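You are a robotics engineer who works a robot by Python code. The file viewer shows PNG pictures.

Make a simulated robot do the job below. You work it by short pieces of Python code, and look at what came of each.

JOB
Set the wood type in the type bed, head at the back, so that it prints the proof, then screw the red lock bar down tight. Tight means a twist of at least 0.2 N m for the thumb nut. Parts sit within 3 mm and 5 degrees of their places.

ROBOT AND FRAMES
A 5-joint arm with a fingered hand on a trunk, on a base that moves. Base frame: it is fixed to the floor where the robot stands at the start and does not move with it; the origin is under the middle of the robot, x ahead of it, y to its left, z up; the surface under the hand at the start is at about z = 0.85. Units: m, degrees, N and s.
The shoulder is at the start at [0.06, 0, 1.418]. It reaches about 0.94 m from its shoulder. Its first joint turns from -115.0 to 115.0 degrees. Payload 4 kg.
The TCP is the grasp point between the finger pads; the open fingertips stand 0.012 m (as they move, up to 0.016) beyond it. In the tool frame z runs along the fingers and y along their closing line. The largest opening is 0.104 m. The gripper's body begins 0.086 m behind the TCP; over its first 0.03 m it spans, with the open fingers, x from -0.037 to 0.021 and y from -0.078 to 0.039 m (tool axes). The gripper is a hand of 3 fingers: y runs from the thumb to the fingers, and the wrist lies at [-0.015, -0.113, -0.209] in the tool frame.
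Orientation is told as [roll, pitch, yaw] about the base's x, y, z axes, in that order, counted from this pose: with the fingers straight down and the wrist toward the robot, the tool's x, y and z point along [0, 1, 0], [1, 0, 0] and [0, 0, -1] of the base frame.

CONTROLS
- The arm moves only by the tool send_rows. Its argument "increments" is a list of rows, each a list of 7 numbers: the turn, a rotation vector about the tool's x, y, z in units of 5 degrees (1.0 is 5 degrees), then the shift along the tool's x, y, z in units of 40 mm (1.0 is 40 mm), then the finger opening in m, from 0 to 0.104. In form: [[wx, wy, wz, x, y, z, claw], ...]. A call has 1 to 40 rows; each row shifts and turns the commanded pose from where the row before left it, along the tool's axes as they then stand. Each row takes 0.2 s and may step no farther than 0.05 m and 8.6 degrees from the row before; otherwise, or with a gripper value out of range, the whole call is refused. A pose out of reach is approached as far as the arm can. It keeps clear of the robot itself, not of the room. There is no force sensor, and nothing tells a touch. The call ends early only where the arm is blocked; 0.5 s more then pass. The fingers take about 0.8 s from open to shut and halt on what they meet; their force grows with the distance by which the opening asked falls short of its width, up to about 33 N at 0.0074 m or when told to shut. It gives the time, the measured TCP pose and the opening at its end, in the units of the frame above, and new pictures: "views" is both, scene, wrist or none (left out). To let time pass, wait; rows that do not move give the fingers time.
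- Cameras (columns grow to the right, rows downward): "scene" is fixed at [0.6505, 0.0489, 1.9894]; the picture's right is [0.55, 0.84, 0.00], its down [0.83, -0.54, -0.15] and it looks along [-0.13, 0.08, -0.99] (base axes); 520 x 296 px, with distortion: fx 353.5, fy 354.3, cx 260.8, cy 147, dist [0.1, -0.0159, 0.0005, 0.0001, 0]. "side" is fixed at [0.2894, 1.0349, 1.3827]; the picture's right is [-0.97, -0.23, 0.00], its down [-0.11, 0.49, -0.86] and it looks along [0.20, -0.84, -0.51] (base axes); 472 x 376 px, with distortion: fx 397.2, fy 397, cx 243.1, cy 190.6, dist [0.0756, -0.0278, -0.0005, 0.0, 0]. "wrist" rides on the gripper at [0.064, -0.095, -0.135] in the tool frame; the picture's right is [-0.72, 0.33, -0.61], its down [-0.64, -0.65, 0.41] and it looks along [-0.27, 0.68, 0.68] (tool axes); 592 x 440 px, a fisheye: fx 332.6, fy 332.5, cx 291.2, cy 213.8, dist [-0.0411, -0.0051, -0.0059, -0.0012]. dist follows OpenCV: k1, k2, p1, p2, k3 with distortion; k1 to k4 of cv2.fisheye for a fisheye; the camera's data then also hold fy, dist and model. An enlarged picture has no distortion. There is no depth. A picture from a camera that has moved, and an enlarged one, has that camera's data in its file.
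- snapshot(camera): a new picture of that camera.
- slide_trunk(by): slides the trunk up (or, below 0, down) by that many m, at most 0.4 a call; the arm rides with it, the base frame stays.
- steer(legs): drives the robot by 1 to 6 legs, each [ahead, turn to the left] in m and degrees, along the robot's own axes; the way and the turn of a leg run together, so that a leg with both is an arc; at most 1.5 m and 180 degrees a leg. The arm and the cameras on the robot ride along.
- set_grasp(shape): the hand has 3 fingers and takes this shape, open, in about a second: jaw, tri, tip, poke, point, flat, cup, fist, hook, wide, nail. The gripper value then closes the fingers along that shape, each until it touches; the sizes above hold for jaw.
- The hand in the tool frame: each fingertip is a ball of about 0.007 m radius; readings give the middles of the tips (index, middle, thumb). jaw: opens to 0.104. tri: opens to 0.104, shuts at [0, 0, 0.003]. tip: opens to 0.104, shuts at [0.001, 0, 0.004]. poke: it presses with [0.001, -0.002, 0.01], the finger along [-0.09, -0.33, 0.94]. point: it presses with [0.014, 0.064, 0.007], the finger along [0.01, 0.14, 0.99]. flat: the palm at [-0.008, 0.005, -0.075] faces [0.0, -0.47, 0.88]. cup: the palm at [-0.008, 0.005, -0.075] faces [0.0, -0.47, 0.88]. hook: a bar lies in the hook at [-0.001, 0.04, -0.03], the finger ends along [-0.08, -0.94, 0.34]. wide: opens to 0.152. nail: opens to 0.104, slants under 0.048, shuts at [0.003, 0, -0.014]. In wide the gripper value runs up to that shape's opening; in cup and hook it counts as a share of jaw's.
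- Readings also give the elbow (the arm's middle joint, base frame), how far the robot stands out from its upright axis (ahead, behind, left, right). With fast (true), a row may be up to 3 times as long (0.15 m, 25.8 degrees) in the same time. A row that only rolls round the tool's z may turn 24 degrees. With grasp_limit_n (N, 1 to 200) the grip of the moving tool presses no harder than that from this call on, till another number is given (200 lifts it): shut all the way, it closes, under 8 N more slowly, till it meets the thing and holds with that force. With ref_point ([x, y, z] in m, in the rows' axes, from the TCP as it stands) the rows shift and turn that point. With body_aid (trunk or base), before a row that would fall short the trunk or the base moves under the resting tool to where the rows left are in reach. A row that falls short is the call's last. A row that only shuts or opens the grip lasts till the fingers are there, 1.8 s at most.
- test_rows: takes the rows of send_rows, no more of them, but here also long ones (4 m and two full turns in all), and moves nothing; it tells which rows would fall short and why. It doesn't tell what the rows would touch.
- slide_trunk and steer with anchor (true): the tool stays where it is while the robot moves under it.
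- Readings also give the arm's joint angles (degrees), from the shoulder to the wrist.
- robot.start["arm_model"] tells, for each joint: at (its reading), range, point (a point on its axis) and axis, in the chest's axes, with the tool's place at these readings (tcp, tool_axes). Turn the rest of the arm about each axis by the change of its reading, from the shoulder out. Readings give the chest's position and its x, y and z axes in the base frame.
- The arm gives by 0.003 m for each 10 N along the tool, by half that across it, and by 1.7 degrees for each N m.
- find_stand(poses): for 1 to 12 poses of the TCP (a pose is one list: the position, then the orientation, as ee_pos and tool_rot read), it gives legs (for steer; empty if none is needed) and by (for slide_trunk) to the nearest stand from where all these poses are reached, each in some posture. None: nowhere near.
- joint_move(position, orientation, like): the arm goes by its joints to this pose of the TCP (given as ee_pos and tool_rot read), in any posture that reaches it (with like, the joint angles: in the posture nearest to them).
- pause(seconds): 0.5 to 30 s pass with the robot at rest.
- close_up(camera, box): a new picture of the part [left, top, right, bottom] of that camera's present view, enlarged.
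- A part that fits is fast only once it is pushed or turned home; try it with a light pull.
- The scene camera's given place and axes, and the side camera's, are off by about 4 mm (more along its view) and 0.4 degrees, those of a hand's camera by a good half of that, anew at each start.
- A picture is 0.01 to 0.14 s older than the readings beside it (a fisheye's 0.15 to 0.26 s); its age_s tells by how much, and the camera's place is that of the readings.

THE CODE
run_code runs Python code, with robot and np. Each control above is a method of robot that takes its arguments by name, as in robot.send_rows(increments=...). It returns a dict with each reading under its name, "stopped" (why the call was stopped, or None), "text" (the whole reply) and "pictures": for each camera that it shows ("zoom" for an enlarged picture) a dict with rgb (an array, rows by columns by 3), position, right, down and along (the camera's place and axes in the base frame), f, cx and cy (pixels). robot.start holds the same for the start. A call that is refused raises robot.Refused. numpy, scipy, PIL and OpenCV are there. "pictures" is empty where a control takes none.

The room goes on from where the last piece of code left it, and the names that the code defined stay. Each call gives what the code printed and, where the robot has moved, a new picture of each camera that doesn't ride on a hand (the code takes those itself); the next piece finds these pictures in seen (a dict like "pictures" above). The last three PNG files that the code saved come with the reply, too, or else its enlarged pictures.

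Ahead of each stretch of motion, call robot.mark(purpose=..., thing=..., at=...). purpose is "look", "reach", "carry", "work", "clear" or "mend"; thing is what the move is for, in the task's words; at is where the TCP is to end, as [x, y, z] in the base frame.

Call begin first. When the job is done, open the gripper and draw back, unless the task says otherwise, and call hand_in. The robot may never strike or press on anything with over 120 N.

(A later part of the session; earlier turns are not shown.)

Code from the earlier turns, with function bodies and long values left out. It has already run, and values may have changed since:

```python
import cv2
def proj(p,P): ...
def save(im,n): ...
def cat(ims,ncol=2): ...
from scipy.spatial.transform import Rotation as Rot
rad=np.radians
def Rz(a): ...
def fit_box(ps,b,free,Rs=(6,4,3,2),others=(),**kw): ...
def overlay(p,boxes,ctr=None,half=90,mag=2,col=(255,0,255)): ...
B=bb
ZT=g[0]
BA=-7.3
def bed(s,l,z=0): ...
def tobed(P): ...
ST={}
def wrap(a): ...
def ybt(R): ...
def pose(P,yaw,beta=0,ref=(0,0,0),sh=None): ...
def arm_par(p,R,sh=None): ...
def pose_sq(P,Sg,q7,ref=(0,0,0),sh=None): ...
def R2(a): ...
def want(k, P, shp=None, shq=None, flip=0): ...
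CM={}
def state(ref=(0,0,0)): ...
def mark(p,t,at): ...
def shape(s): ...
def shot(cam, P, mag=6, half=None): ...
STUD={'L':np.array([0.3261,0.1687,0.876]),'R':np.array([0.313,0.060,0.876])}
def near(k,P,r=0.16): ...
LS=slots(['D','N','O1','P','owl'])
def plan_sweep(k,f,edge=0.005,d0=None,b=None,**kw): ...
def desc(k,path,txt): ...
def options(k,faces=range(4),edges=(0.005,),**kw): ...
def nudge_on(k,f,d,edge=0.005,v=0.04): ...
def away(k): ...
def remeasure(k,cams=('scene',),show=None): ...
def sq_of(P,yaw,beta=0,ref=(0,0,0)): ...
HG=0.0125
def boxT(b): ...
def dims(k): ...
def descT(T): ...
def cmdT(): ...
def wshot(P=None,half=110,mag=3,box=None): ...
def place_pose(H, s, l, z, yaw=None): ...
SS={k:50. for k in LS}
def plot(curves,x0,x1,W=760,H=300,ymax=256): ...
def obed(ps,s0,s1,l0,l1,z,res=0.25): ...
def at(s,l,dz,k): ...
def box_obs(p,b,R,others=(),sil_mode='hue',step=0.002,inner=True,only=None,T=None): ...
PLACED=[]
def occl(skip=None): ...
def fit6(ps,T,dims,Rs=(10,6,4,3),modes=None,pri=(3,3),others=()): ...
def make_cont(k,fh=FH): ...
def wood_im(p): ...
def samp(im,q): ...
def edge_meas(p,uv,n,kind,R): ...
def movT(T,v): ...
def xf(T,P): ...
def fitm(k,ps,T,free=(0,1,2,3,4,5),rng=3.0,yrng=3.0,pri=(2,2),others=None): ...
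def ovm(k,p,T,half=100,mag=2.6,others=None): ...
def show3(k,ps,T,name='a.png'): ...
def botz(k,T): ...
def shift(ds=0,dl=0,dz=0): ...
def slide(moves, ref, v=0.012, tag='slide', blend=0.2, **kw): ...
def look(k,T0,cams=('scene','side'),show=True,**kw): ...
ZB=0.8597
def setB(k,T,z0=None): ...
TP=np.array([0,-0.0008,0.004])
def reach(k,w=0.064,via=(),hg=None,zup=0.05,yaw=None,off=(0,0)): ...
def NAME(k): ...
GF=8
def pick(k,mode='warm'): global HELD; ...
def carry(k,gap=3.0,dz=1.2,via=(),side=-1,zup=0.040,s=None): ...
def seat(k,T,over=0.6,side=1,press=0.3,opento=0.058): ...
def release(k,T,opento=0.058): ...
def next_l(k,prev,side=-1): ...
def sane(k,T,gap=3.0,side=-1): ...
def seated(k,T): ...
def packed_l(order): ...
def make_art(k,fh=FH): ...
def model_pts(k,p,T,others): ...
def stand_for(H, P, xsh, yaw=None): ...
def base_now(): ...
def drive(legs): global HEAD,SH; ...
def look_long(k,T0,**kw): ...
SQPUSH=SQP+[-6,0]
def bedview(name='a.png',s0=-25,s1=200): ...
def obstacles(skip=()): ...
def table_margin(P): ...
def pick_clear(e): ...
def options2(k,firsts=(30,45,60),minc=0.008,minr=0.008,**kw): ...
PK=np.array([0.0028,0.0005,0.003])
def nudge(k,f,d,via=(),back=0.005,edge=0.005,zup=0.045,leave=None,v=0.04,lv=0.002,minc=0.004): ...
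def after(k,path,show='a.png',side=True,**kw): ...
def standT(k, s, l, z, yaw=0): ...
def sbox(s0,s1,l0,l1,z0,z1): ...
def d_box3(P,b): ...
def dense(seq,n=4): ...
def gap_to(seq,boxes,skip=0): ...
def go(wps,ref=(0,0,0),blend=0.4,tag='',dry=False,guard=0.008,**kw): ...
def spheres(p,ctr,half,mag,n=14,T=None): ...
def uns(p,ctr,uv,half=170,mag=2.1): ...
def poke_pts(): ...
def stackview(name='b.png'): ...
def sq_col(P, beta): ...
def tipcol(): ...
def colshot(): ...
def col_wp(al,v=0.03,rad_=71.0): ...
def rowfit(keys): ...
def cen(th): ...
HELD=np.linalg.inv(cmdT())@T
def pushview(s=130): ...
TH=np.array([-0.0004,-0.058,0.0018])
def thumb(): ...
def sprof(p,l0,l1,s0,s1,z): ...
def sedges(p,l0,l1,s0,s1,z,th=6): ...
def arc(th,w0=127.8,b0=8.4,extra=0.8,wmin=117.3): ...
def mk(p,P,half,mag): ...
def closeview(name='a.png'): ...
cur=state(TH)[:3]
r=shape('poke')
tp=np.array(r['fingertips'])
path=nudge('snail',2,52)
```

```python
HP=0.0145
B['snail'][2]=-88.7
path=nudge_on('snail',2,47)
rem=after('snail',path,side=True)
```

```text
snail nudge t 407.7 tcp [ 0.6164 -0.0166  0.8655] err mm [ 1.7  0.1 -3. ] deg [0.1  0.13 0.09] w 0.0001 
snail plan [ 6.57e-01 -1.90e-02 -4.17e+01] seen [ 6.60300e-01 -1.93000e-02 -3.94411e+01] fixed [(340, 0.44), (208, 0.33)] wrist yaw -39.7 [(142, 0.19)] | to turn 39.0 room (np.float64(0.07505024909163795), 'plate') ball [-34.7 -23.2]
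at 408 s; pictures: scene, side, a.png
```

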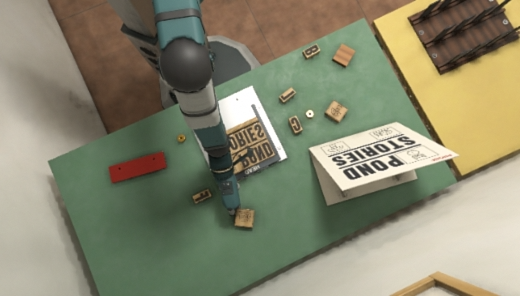

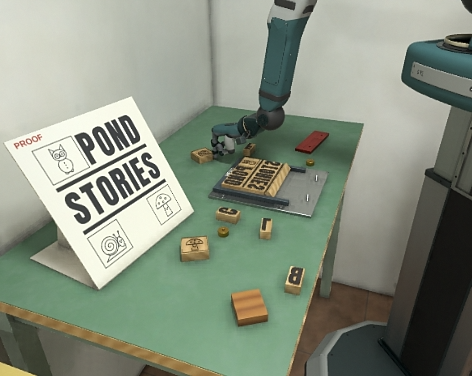

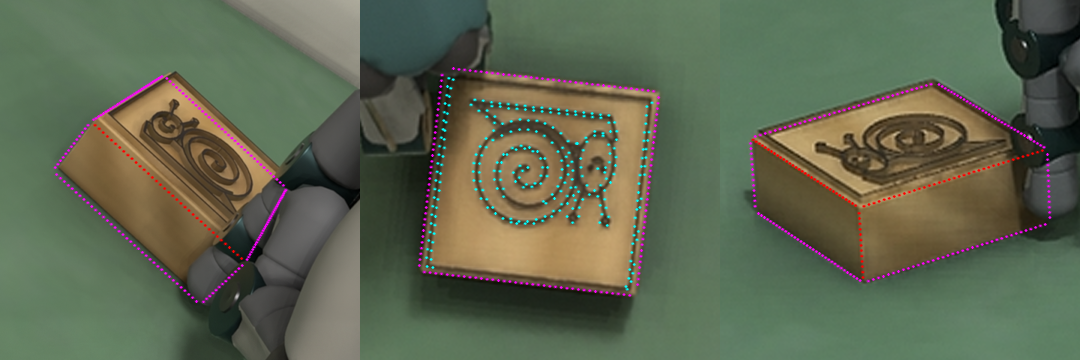

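```python
OFF={'snail':-9.0,'mush':9.0,'blank':0.0}
for k in OFF: SS[k]=178.0
_want=want
def want(k,P,shp=None,shq=None,flip=0):
    o=OFF.get(k,0.0); q=bed(SS[k],LS[k]+o,ZT+0.012); p_,R_=pose(q,BA,sh=shq); A,Sg,q7=arm_par(p_,R_,shq); th=0
    for i in range(3):
        g=np.array(P[:2])+R2(th)@[0,o/1000]; th=ybt(pose_sq([g[0],g[1],ZT+0.012],Sg,q7,sh=shp)[1])[0]
    return th+flip
p_,d=plan_sweep('snail',2); print(d); desc('snail',p_,'')
path=nudge_on('snail',2,d-0.5)
rem=after('snail',path,side=True)
```

```text
38.93245658602012
snail  turn 39 end [ 0.689 -0.037] clear 67 plate room 101 plate finger [ 0.62  -0.017] [ 0.657 -0.06 ]
snail nudge t 409.8 tcp [ 0.6551 -0.0588  0.8647] err mm [ 1.9  2.7 -3.8] deg [0.29 0.25 0.08] w 0.0001 
snail plan [ 0.689 -0.037 -1.009] seen [ 0.6923 -0.0352  0.3718] fixed [(368, 0.48), (227, 0.3)] wrist yaw -0.7 [(218, 0.32)] | to turn -0.7 room (np.float64(0.1036102086447835), 'plate') ball [-35.  -22.1]
at 410 s; pictures: scene, side, a.png
```

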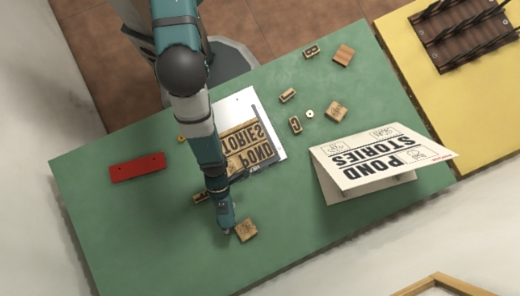

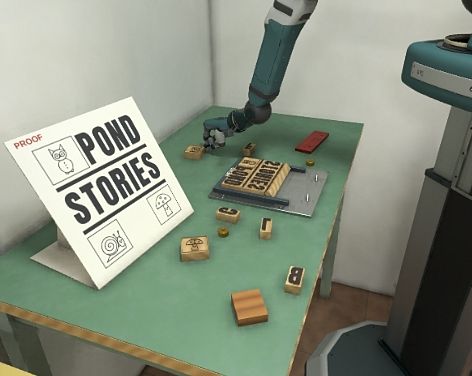

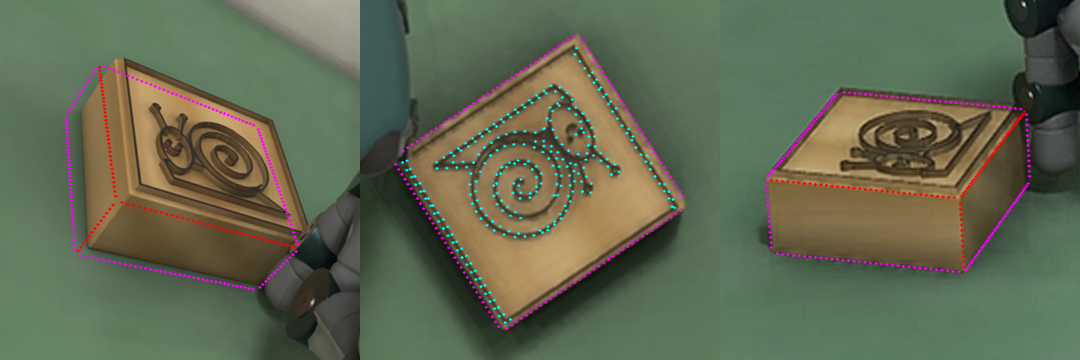

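```python
HP=0.0125
def leanT(phi,sP):
    # phi: lean toward the head; sP: s of the edge on the plate
    T=np.eye(4); T[:3,:3]=Rz(BA)@Rot.from_euler('y',phi,degrees=True).as_matrix(); T[:3,3]=bed(sP,0,ZB)+T[:3,:3]@np.array([-0.00645,0,0.0104]); return T
sd=shot('side',bed(128,60,ZB+0.015)); 
ims=[]
for phi in (35,42,49):
    T0=leanT(phi,117+20.8*np.sin(rad(phi))+0.3); P=np.array([[x,0.0868,z] for x,z in ((0.00645,-0.0104),(0.00645,0.0104),(-0.00645,0.0104),(-0.00645,-0.0104))])
    im,M=mk(sd,bed(128,87,ZB+0.015),50,5); u=proj(sd,xf(T0,P))*5+M[:,2]; cv2.polylines(im,[np.int32(u)],True,(0,255,255),1,cv2.LINE_AA); ims.append(im)
save(cat(ims,3),'a.png')
```

```text
at 410 s; pictures: a.png
```

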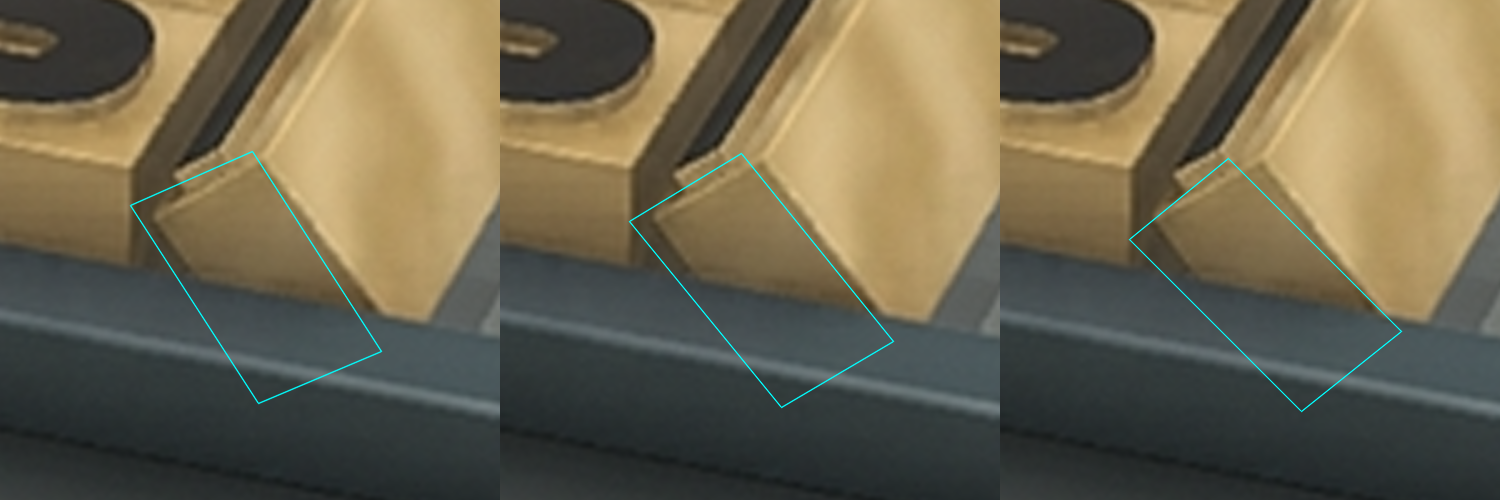

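```python
cur=state(PK)[:3]; lv=np.r_[away('snail'),0]
mark('mend','rule',bed(139,0,ZB+0.009))
go([(cur+lv*0.004+[0,0,0.003],None,None,0.04),(np.r_[(cur+lv*0.005)[:2],ZT+0.05],None,None,0.1),(np.array([0.52,0.04,ZB+0.06]),None,None,0.2),(bed(149,0,ZB+0.05),SQPUSH,None,0.18),(bed(149,0,ZB+0.026),None,None,0.06),(bed(148.7,0,ZB+0.0165),None,None,0.02),(bed(146.2,0,ZB+0.0118),None,None,0.012)],ref=PK,blend=0.3,tag='on rule')
def tip():
    q=ST['p']+ST['R']@ST['tips'][0]; return np.r_[tobed(q),(q[2]-ZB)*1000].round(1)
print(tip(),ST['tips'][0])
sd=shot('side',bed(128,40,ZB+0.015),half=30); save(cv2.resize(sd['rgb'],None,fx=2,fy=2,interpolation=cv2.INTER_CUBIC),'a.png')
```

```text
on rule t 413.9 tcp [0.3894 0.1008 0.8727] err mm [ 1.2 -0.3 -1. ] deg [0.21 0.38 0.  ] w 0.0001 
[145.1  -0.9  10.3] [0.002  0.0004 0.0034]
at 414 s; pictures: scene, side, a.png
```

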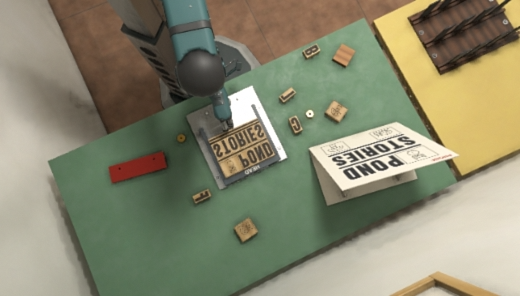

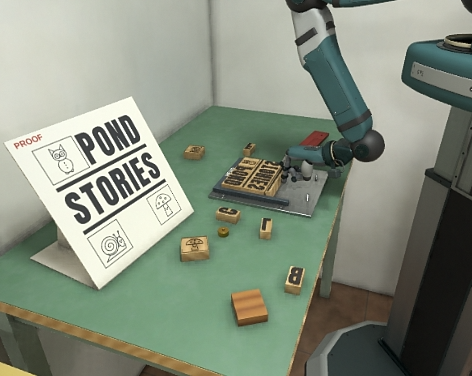

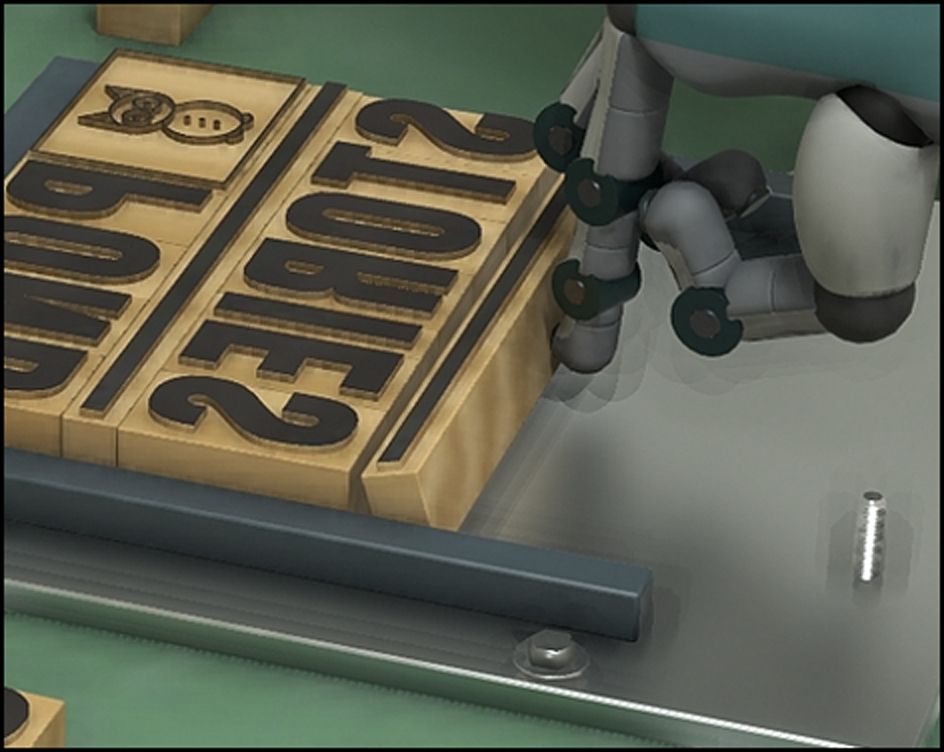

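```python
go([(bed(142,0,ZB+0.0098),None,None,0.012),(bed(138.8,0,ZB+0.0095),None,None,0.01)],ref=PK,blend=0.2,tag='home')
print(tip(),ST['tips'][0])
sc,sd=pushview(125)
for l0,l1 in ((60,80),(-80,-60)): print(sedges(sc,l0,l1,114,134,ZB+0.0208,th=15))
```

```text
home t 415.1 tcp [0.397  0.0995 0.8694] err mm [ 1.4 -0.6 -2. ] deg [ 0.25  0.26 -0.01] w 0.0001 
[137.2  -1.7   7.7] [0.0016 0.001  0.0029]
[(np.float64(114.45), 36), (np.float64(116.9), -52), (np.float64(117.9), 51), (np.float64(121.1), -73), (np.float64(126.95), 94), (np.float64(130.15), 88)]
[(np.float64(114.4), 31), (np.float64(116.7), -38), (np.float64(117.7), 35), (np.float64(121.05), -79), (np.float64(126.75), 96), (np.float64(130.1), -71)]
at 415 s; pictures: scene, side, a.png
```

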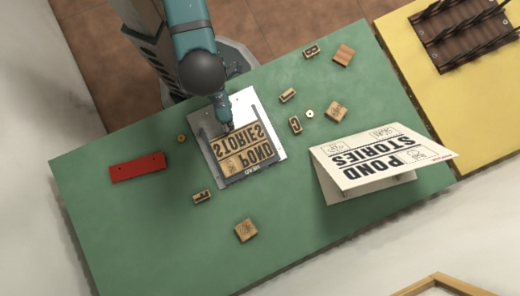

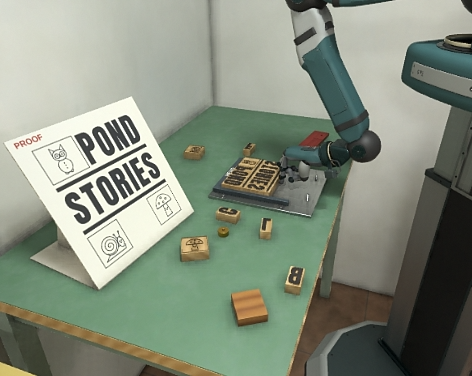

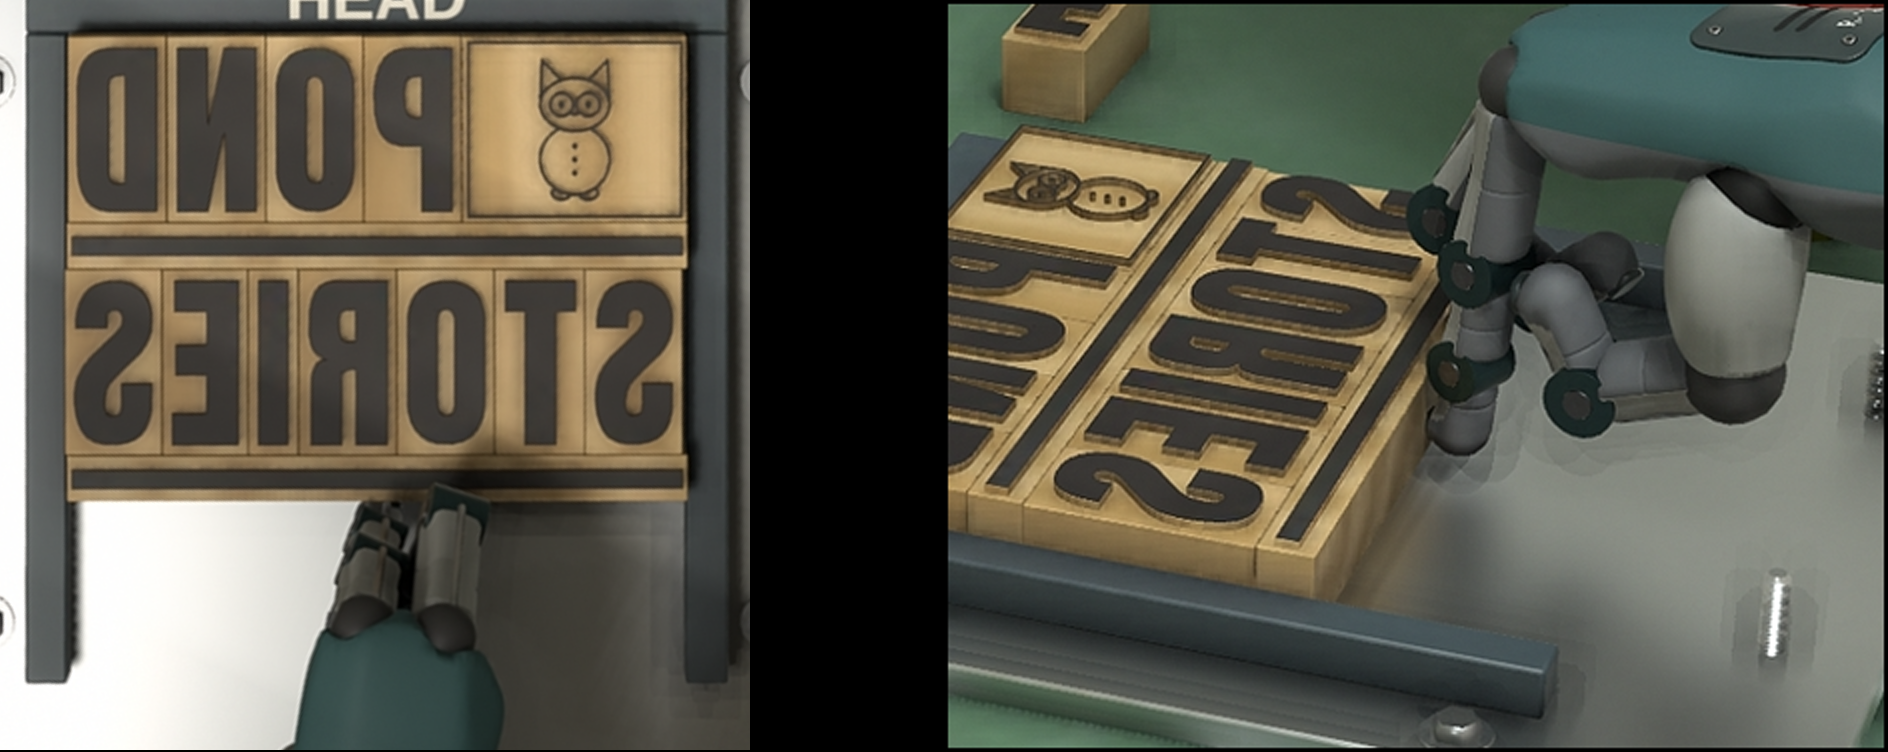

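```python
mark('clear','rule',bed(156,0,ZB+0.0105))
go([(bed(156,0,ZB+0.0105),None,None,0.03)],ref=PK,blend=0.2,tag='back')
remeasure('blank',cams=('scene','side')); remeasure('mush',cams=('scene','side'))
path,d=plan_sweep('blank',2); desc('blank',path,''); print(d)
path=nudge('blank',2,d-1.0,via=[(0.385,0.25)],zup=0.052)
rem=after('blank',path,side=True)
```

```text
back t 416.2 tcp [0.3797 0.1018 0.8693] err mm [ 1.2 -0.6 -3.1] deg [0.   0.37 0.17] w 0.0001 
blank [ 0.3915  0.5497 25.65  ] moved [ 0.  -0.2 -0. ] res 0.22 255
mush [  0.536    0.4187 -68.357 ] moved [ 0.2 -0.2  0. ] res 0.21 248
blank  turn 29 end [0.414 0.562] clear 37 B room 63 B finger [0.373 0.513] [0.416 0.521]
28.78416542562252
to blank t 420.1 tcp [0.3696 0.5081 0.8671] err mm [0.1 0.7 0.6] deg [ 0.37 -0.15 -0.05] w 0.0001 
blank nudge t 421.9 tcp [0.4147 0.518  0.8667] err mm [-0.1  1.1  0.2] deg [ 0.13 -0.32  0.  ] w 0.0001 
blank plan [ 0.413  0.561 53.434] seen [ 0.4144  0.565  55.321 ] fixed [(115, 0.16), (252, 0.2)] wrist yaw 54.2 [(236, 0.23)] | to turn -0.7 room (np.float64(0.06531833750034484), 'B') ball [-35.6 -26. ]
at 422 s; pictures: scene, side, a.png
```

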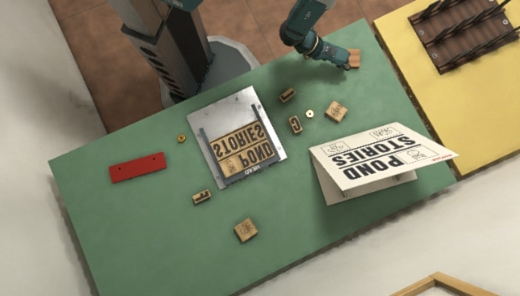

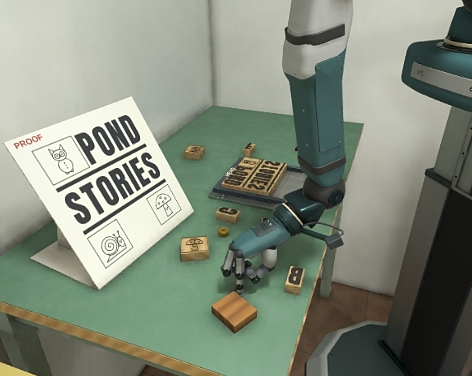

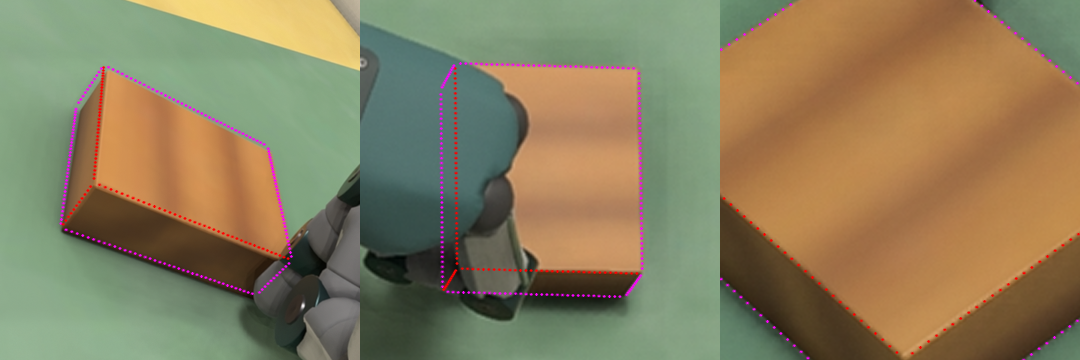

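```python
path,d=plan_sweep('mush',0); desc('mush',path,''); print(d)
path=nudge('mush',0,52,leave=away('blank'),lv=0.005)
rem=after('mush',path,side=True)
```

```text
mush  turn 99 end [0.469 0.458] clear 32 nutL room 82 blank finger [0.569 0.397] [0.485 0.494]
99.08802299699016
to mush t 424.8 tcp [0.5713 0.3897 0.8668] err mm [0.7 0.5 0.3] deg [-0.03  0.26 -0.  ] w 0.0001 
mush nudge t 427.6 tcp [0.5472 0.4643 0.8672] err mm [0.2 0.  0.7] deg [0.06 0.2  0.06] w 0.0001 
mush plan [  0.51    0.455 -16.357] seen [  0.5105   0.452  -15.0785] fixed [(63, 0.29), (212, 0.33)] wrist yaw -15.2 [(167, 0.29)] | to turn 43.0 room (np.float64(0.07547214343497138), 'blank') ball [33.  24.3]
at 428 s; pictures: scene, side, a.png
```

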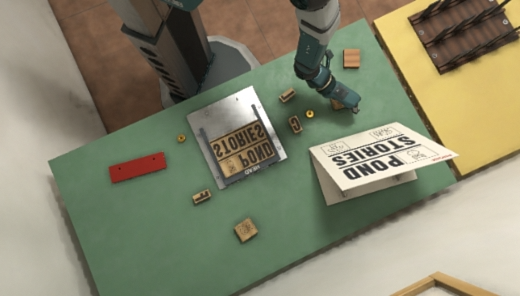

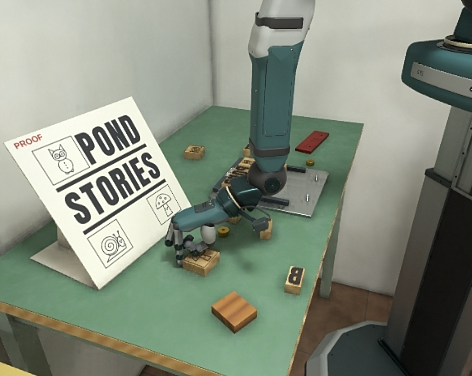

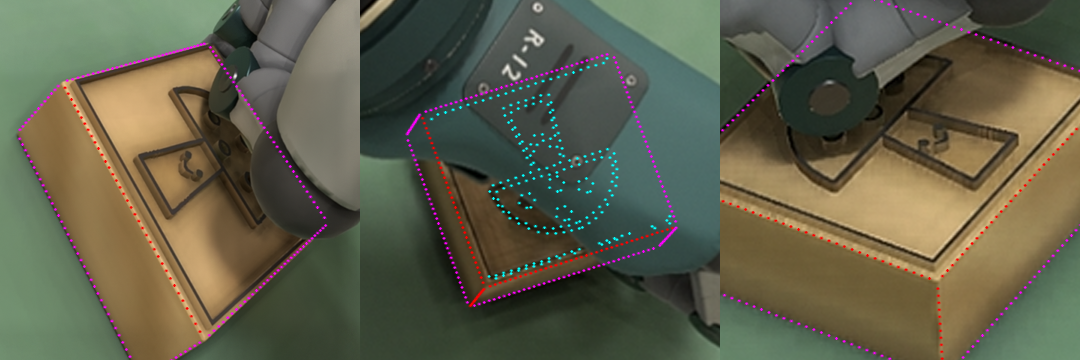

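```python
p_,d=plan_sweep('mush',0); print(d); desc('mush',p_,'')
path=nudge_on('mush',0,d-1.0)
rem=after('mush',path,side=True)
```

```text
45.38341986694485
mush  turn 45 end [0.471 0.455] clear 56 blank room 85 blank finger [0.548 0.466] [0.488 0.491]
mush nudge t 429.9 tcp [0.4894 0.4874 0.8667] err mm [-0.1 -0.   0.2] deg [ 0.21  0.06 -0.11] w 0.0001 
mush plan [ 0.472  0.455 29.305] seen [ 0.4749  0.4529 29.5648] fixed [(97, 0.5), (137, 0.27)] wrist yaw 29.0 [(198, 0.44)] | to turn 0.4 room (np.float64(0.08314009258317206), 'nutL') ball [32.1 24.6]
at 430 s; pictures: scene, side, a.png
```

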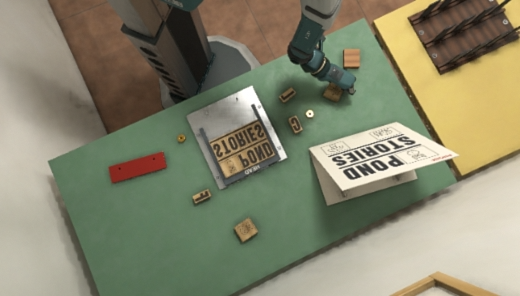

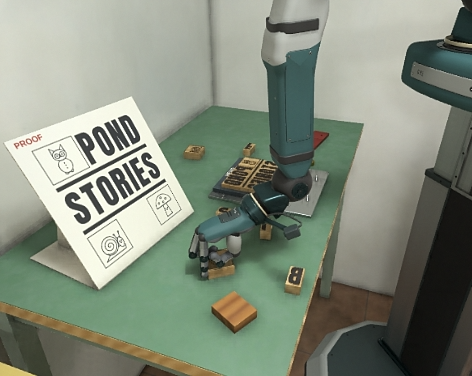

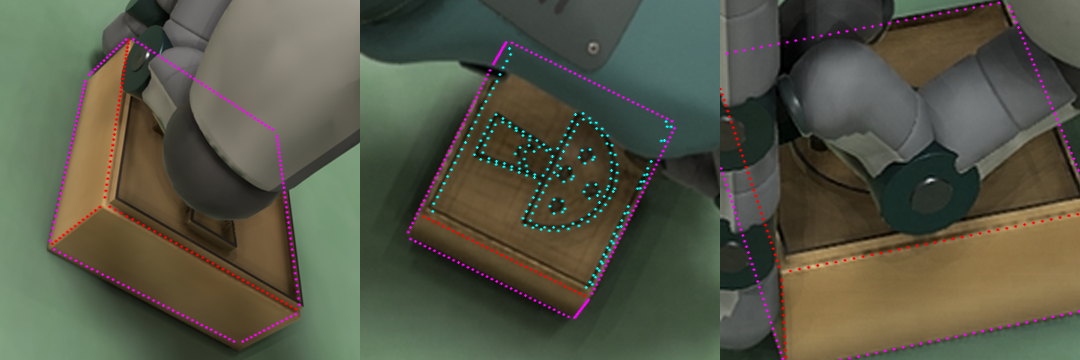

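```python
k='mush'; cur=state(PK)[:3]; lv=np.r_[away(k),0]
Pg=np.r_[B[k][:2]+R2(B[k][2])@[0,OFF[k]/1000],ZT+HG]
mark('reach',NAME(k),Pg)
go([(cur+lv*0.004+[0,0,0.003],None,None,0.04),(cur+lv*0.005+[0,0,0.04],None,None,0.1),(np.r_[Pg[:2],ZT+0.075],None,None,0.12)],ref=PK,tag='up')
shape('tip'); CM['w']=0.104
T0=boxT(B[k]); ps=[shot(c,T0[:3,3]) for c in ('side',)]+[wshot(T0[:3,3])]
b,e,n=fit_box(ps[:1],B[k],[0,1,2],Rs=(6,4,3,2),inner=False,others=near(k,B[k],0.3)); print(b[:3]-B[k][:3],e,n)
Pg=np.r_[B[k][:2]+R2(B[k][2])@[0,OFF[k]/1000],ZT+HG]; sq=sq_of(Pg,B[k][2],0,TP)
go([(np.r_[Pg[:2],ZT+0.05],sq,0.064,0.1),(Pg+[0,0,0.012],None,None,0.08),(Pg,None,None,0.04)],ref=TP,tag='at mush')
GF=12; pick(k)
ref=HELD[:3,3]; cur=state(ref)[:3]
go([(cur+[0,0,0.008],None,None,0.04)],ref=ref,blend=0.2,tag='lift')
T=look(k,cmdT()@HELD,rng=1,yrng=0,pri=(2,4),others=[])
```

```text
up t 431.7 tcp [0.47   0.458  0.9298] err mm [-0.4  0.6  0.8] deg [0.05 0.2  0.04] w 0.0001 
tip t 432.6 tcp [0.4702 0.4581 0.9297] err mm [-0.2  0.7  0.7] deg [0.   0.07 0.11] w 0.0947 
[[0.0002, 0.0561, 0.0026], [-0.0087, -0.0037, -0.0478], [0.0002, -0.0557, 0.0038]]
[ 2.52465271e-05  8.89504590e-05 -8.10017058e-02] 0.21205238067429477 131
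at mush t 437.3 tcp [0.4712 0.4616 0.8683] err mm [0.1 0.5 0.2] deg [ 0.05 -0.08  0.04] w 0.0641 
grip mush t 438.8 tcp [0.4711 0.4615 0.8681] err mm [-0.   0.4  0. ] deg [ 0.05 -0.08  0.04] w 0.0461 
gripped [ 0.48 -0.61  0.    0.    0.   -0.41] [(148, 0.29)] tips [[0.0001, 0.029, 0.0043], [0.0008, -0.0315, 0.0026]]
lift t 439.9 tcp [0.4714 0.4626 0.8772] err mm [0.3 1.5 1.1] deg [ 0.05 -0.08  0.04] w 0.0461 
mush off [ 1.16  1.4   0.58  0.17 -0.5   0.26] [(125, 0.2), (189, 0.1)] pos [0.4759 0.4544 0.8706] bed [108.1 359.3] roll 0.2 pitch -0.5 yaw 29.4 bottom 0.47
at 440 s; pictures: scene, side, b.png, a.png
```

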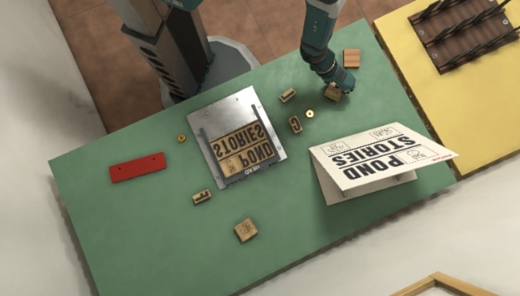

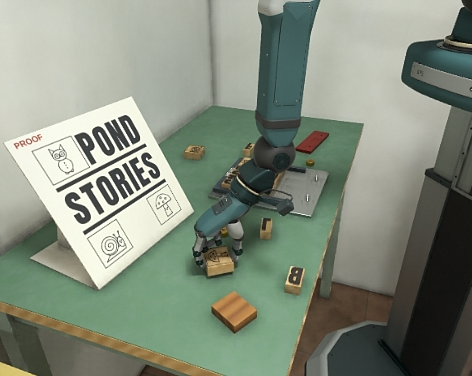

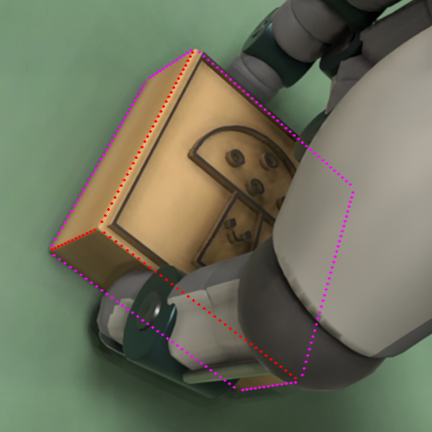

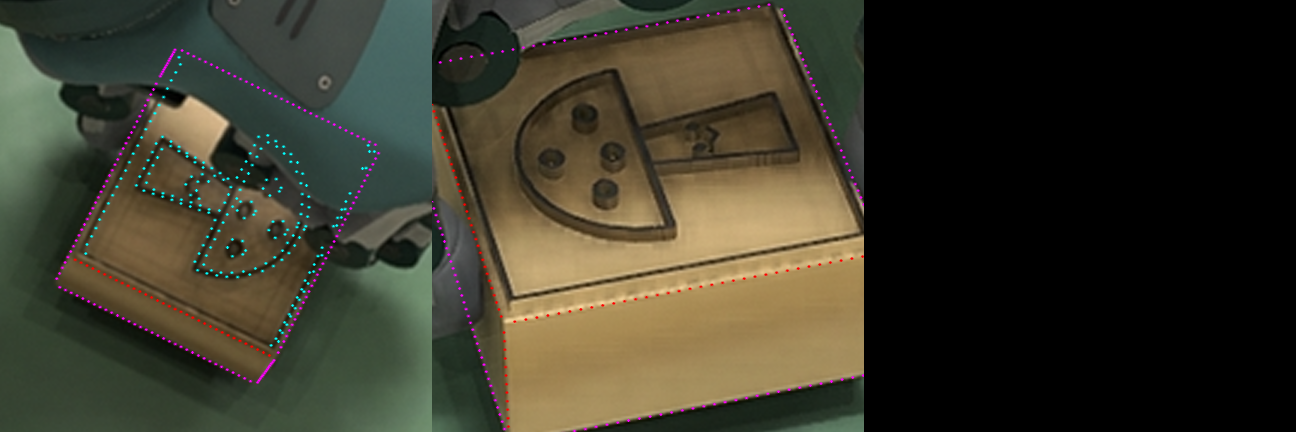

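```python
print(STUD, [tobed(np.array(v)[:2]) for v in (STUD.values() if isinstance(STUD,dict) else STUD)])
def carry2(k,gap,dz,via=(),side=-1,zup=0.042):
    ref=HELD[:3,3]; hh=dims(k)[2]/2; P,sq,roll=place_pose(HELD,SS[k],LS[k]+side*gap,ZB+hh+dz/1000); print('roll at place %.1f'%roll)
    cur=state(ref)[:3]; zt=ZB+hh+zup
    wp=([(cur+[0,0,0.010],None,None,0.06)] if cur[2]-hh<ZT+0.004 else [])+[(np.r_[cur[:2],zt],None,None,0.12)]+[(np.r_[q[:2],zt+0.004],None,None,0.2) for q in via]+[(np.r_[P[:2],zt],sq,None,0.2),(P+[0,0,0.008],None,None,0.06),(P,None,None,0.025)]
    go(wp,ref=ref,tag='carry '+k); return look(k,cmdT()@HELD)
T=carry2('mush',2.2,14.5)
print(thumb(),tip())
```

```text
{'L': array([0.32246618, 0.16782721, 0.87648903]), 'R': array([0.3087988 , 0.05824902, 0.87648903])} [array([222.62609304,  55.07789798]), array([221.80095799, -55.34627237])]
roll at place -0.7
carry mush t 443.1 tcp [0.3683 0.1731 0.8899] err mm [-0.2 -0.2 -0.7] deg [-0.19  0.02  0.33] w 0.0456 
mush off [-0.33  0.8  -0.91  0.24 -0.55  0.79] [(76, 0.17), (147, 0.16)] pos [0.3667 0.1646 0.8837] bed [178.3  57.6] roll -0.5 pitch -0.5 yaw -6.7 bottom 13.58
[209.4  66.7  27.6] [148.9  66.7  25.9]
at 443 s; pictures: scene, side, a.png
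```

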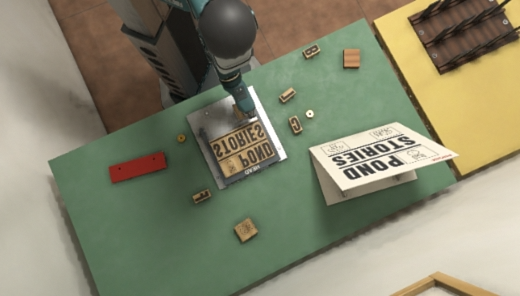

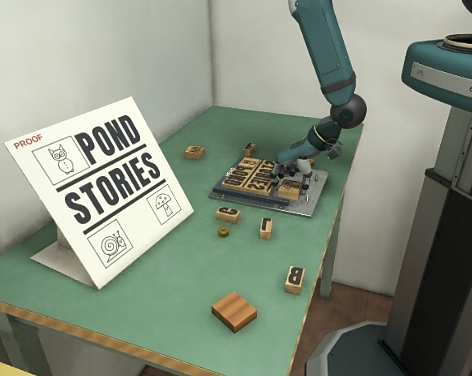

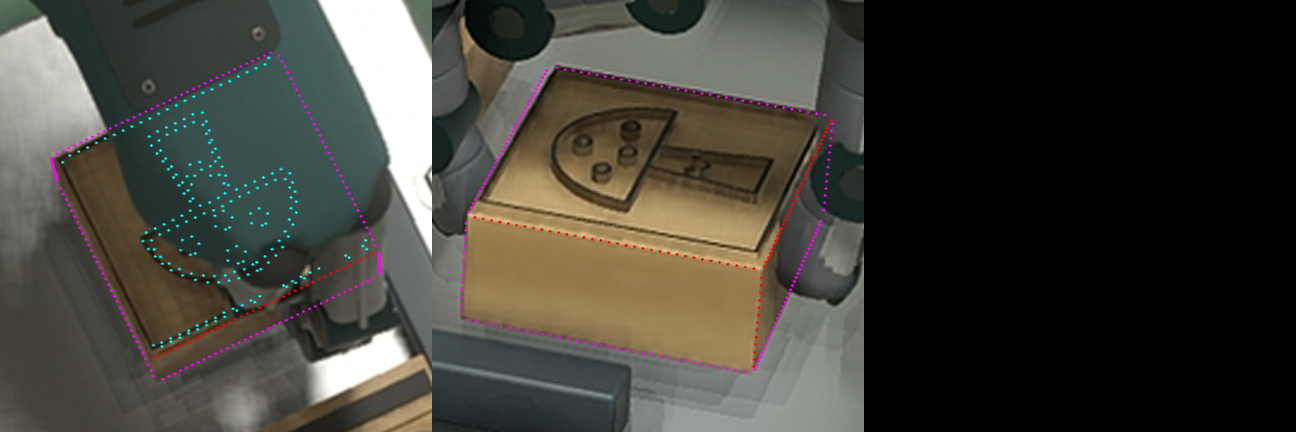

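```python
for kk in OFF: SS[kk]=176.0
ref=HELD[:3,3]
slide([(-1.5,-0.5,-5),(-0.8,0,-6.6),(0,2.9,-1.0),(0,0,-1.4)],ref,tag='seat mush',v=0.016)
T2=T.copy(); T2[:3,3]=bed(176,LS['mush'],ZB+dims('mush')[2]/2); T2[:3,:3]=Rz(BA)
T=look('mush',T2,rng=1,yrng=0,pri=(1,1))
```

```text
seat mush t 444.8 tcp [0.3717 0.1732 0.8755] err mm [ 0.7 -2.2 -1.1] deg [-0.1  -0.29  0.12] w 0.0456 
mush off [ 0.21  0.26  1.17 -0.02 -0.2  -0.33] [(60, 0.32), (92, 0.18)] pos [0.3695 0.1659 0.8713] bed [175.8  59.3] roll -0.0 pitch -0.2 yaw -7.9 bottom 1.17
at 445 s; pictures: scene, side, a.png
```

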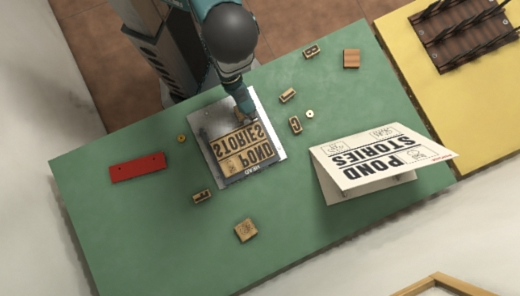

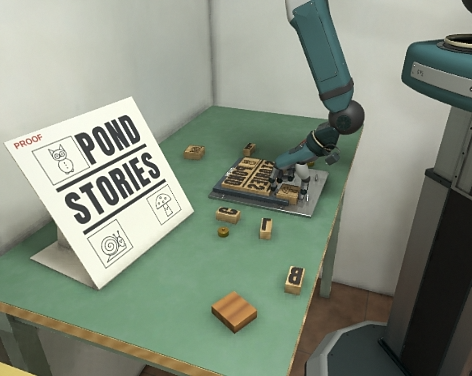

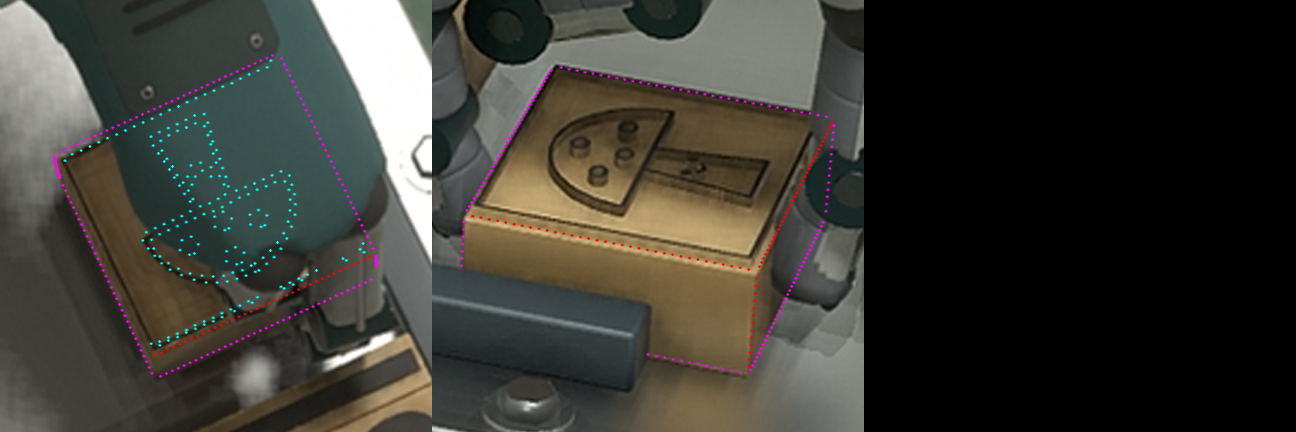

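```python
release('mush',T)
k='blank'; remeasure(k,cams=('scene','side')); print('to turn',wrap(want(k,B[k][:2])-B[k][2]))
reach(k,hg=0.011)
T0=boxT(B['mush']); ps=[shot(c,T0[:3,3]) for c in ('scene','side')]
b,e,n=fit_box(ps,B['mush'],[0,1,2],Rs=(6,4,3,2),inner=False,others=near('mush',B['mush'],0.3)); print(tobed(b[:2]),wrap(b[2]-BA),e,n)
save(cat([overlay(p,[b],half=115,mag=2.4) for p in ps],2),'a.png')
```

```text
open t 446.1 tcp [0.3715 0.1749 0.8751] err mm [ 0.5 -0.5 -1.5] deg [-0.09 -0.2   0.13] w 0.0574 
blank [ 0.4146  0.565  55.277 ] moved [ 0.2 -0.  -0. ] res 0.26 255
to turn -0.7176664292814507
at blank t 450.5 tcp [0.4133 0.5674 0.8676] err mm [-1.2  1.4  1.1] deg [0.08 0.11 0.02] w 0.0664 
[175.88424642  59.1940566 ] 0.19379380885749242 0.19836550377776868 93
at 451 s; pictures: scene, side, a.png
```

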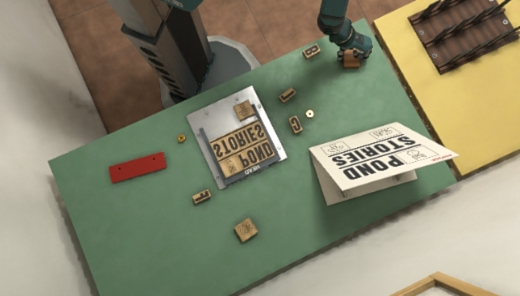

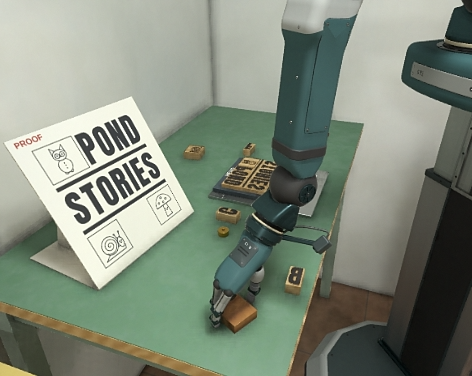

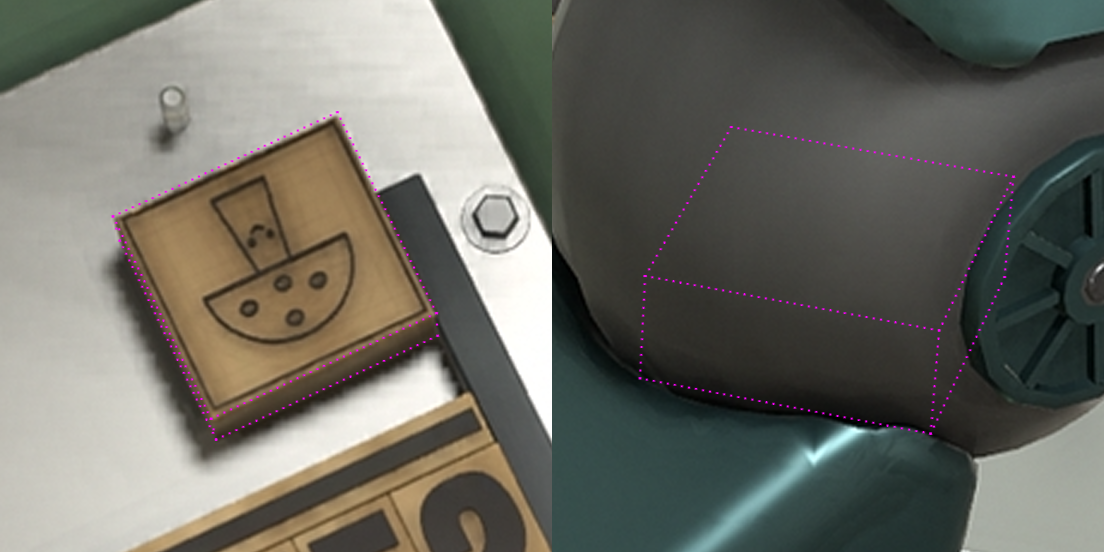

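```python
B['mush']=b; LS['blank']=0.65; GF=8
pick('blank'); T=carry2('blank',3.0,1.5,via=[(0.41,0.3)]); sane('blank',T)
```

```text
grip blank t 451.8 tcp [0.4133 0.5673 0.8678] err mm [-1.2  1.3  1.3] deg [0.08 0.11 0.12] w 0.0474 
gripped [-0.03 -0.25  0.    0.    0.    0.07] [(158, 0.2)] tips [[0.0005, 0.0296, 0.0032], [-0.0004, -0.0329, 0.0026]]
roll at place 0.3
carry blank t 456.3 tcp [0.3627 0.1067 0.8752] err mm [ 0.6  1.2 -1. ] deg [ 0.17 -0.02  0.1 ] w 0.046 
blank off [-0.3  -0.26 -1.02  0.45 -0.26 -0.  ] [(61, 0.08), (107, 0.1)] pos [0.3608 0.1046 0.8689] bed [176.3  -2.6] roll 0.7 pitch -0.3 yaw -7.5 bottom 0.48
at 456 s; pictures: scene, side, b.png, a.png
```

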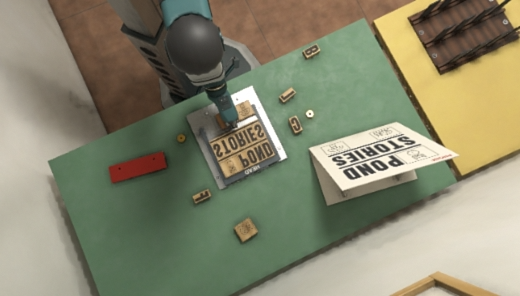

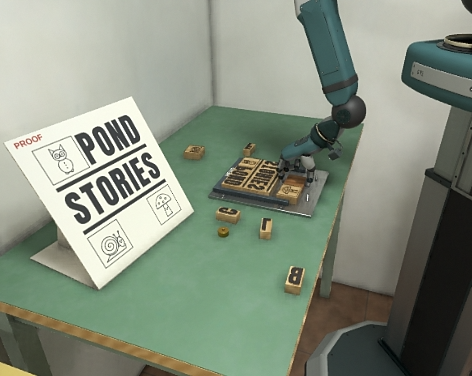

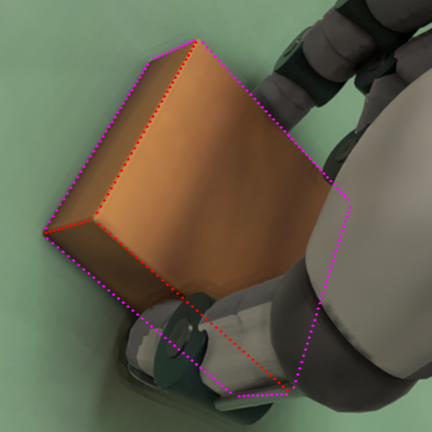

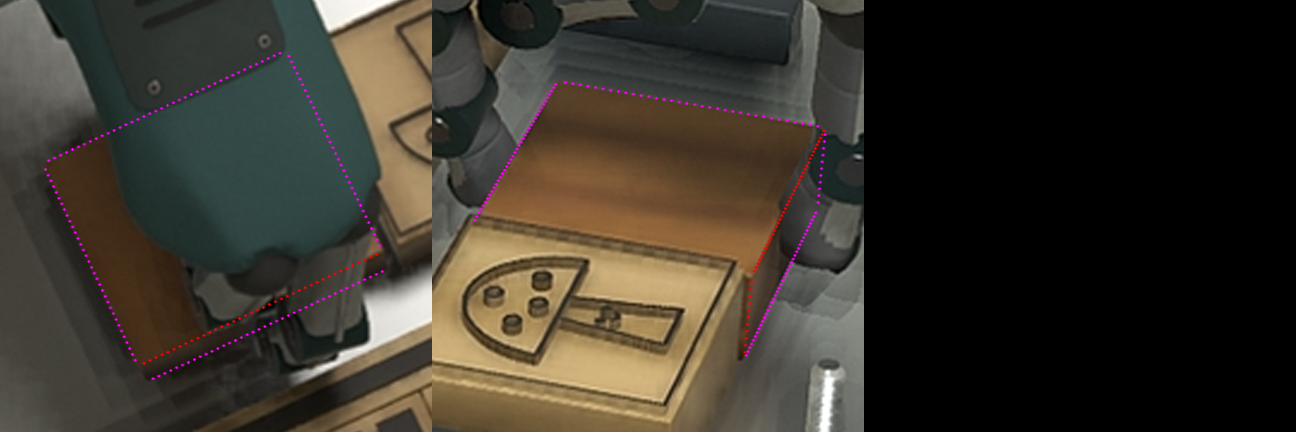

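```python
T=seat('blank',T,over=1.1,press=0.3); seated('blank',T); release('blank',T)
k='snail'; T0=boxT(B[k]); ps=[shot(c,T0[:3,3]) for c in ('scene','side')]
b,e,n=fit_box(ps,B[k],[0,1,2],Rs=(6,4,3,2),inner=False,others=near(k,B[k],0.3)); print(b[:3],e,n,'to turn',wrap(want(k,b[:2])-b[2])); B[k]=b
save(cat([overlay(p,[b],half=115,mag=2.2) for p in ps],2),'b.png')
```

```text
seat blank t 457.3 tcp [0.3633 0.1087 0.8741] err mm [ 0.3 -1.  -1.3] deg [0.02 0.5  0.4 ] w 0.046 
blank off [-0.15 -0.39 -0.16 -0.17  0.12 -0.09] [(56, 0.12), (106, 0.11)] pos [0.3614 0.1074 0.8683] bed [176.1   0.3] roll -0.2 pitch 0.1 yaw -7.6 bottom -0.16
open t 458.8 tcp [0.3623 0.1092 0.8756] err mm [-0.7 -0.5  0.2] deg [-0.   0.3  0.2] w 0.056 
[ 0.69250453 -0.03520872  0.4028505 ] 0.23258985626701786 238 to turn -0.7919850586027906
at 459 s; pictures: scene, side, a.png, b.png
```

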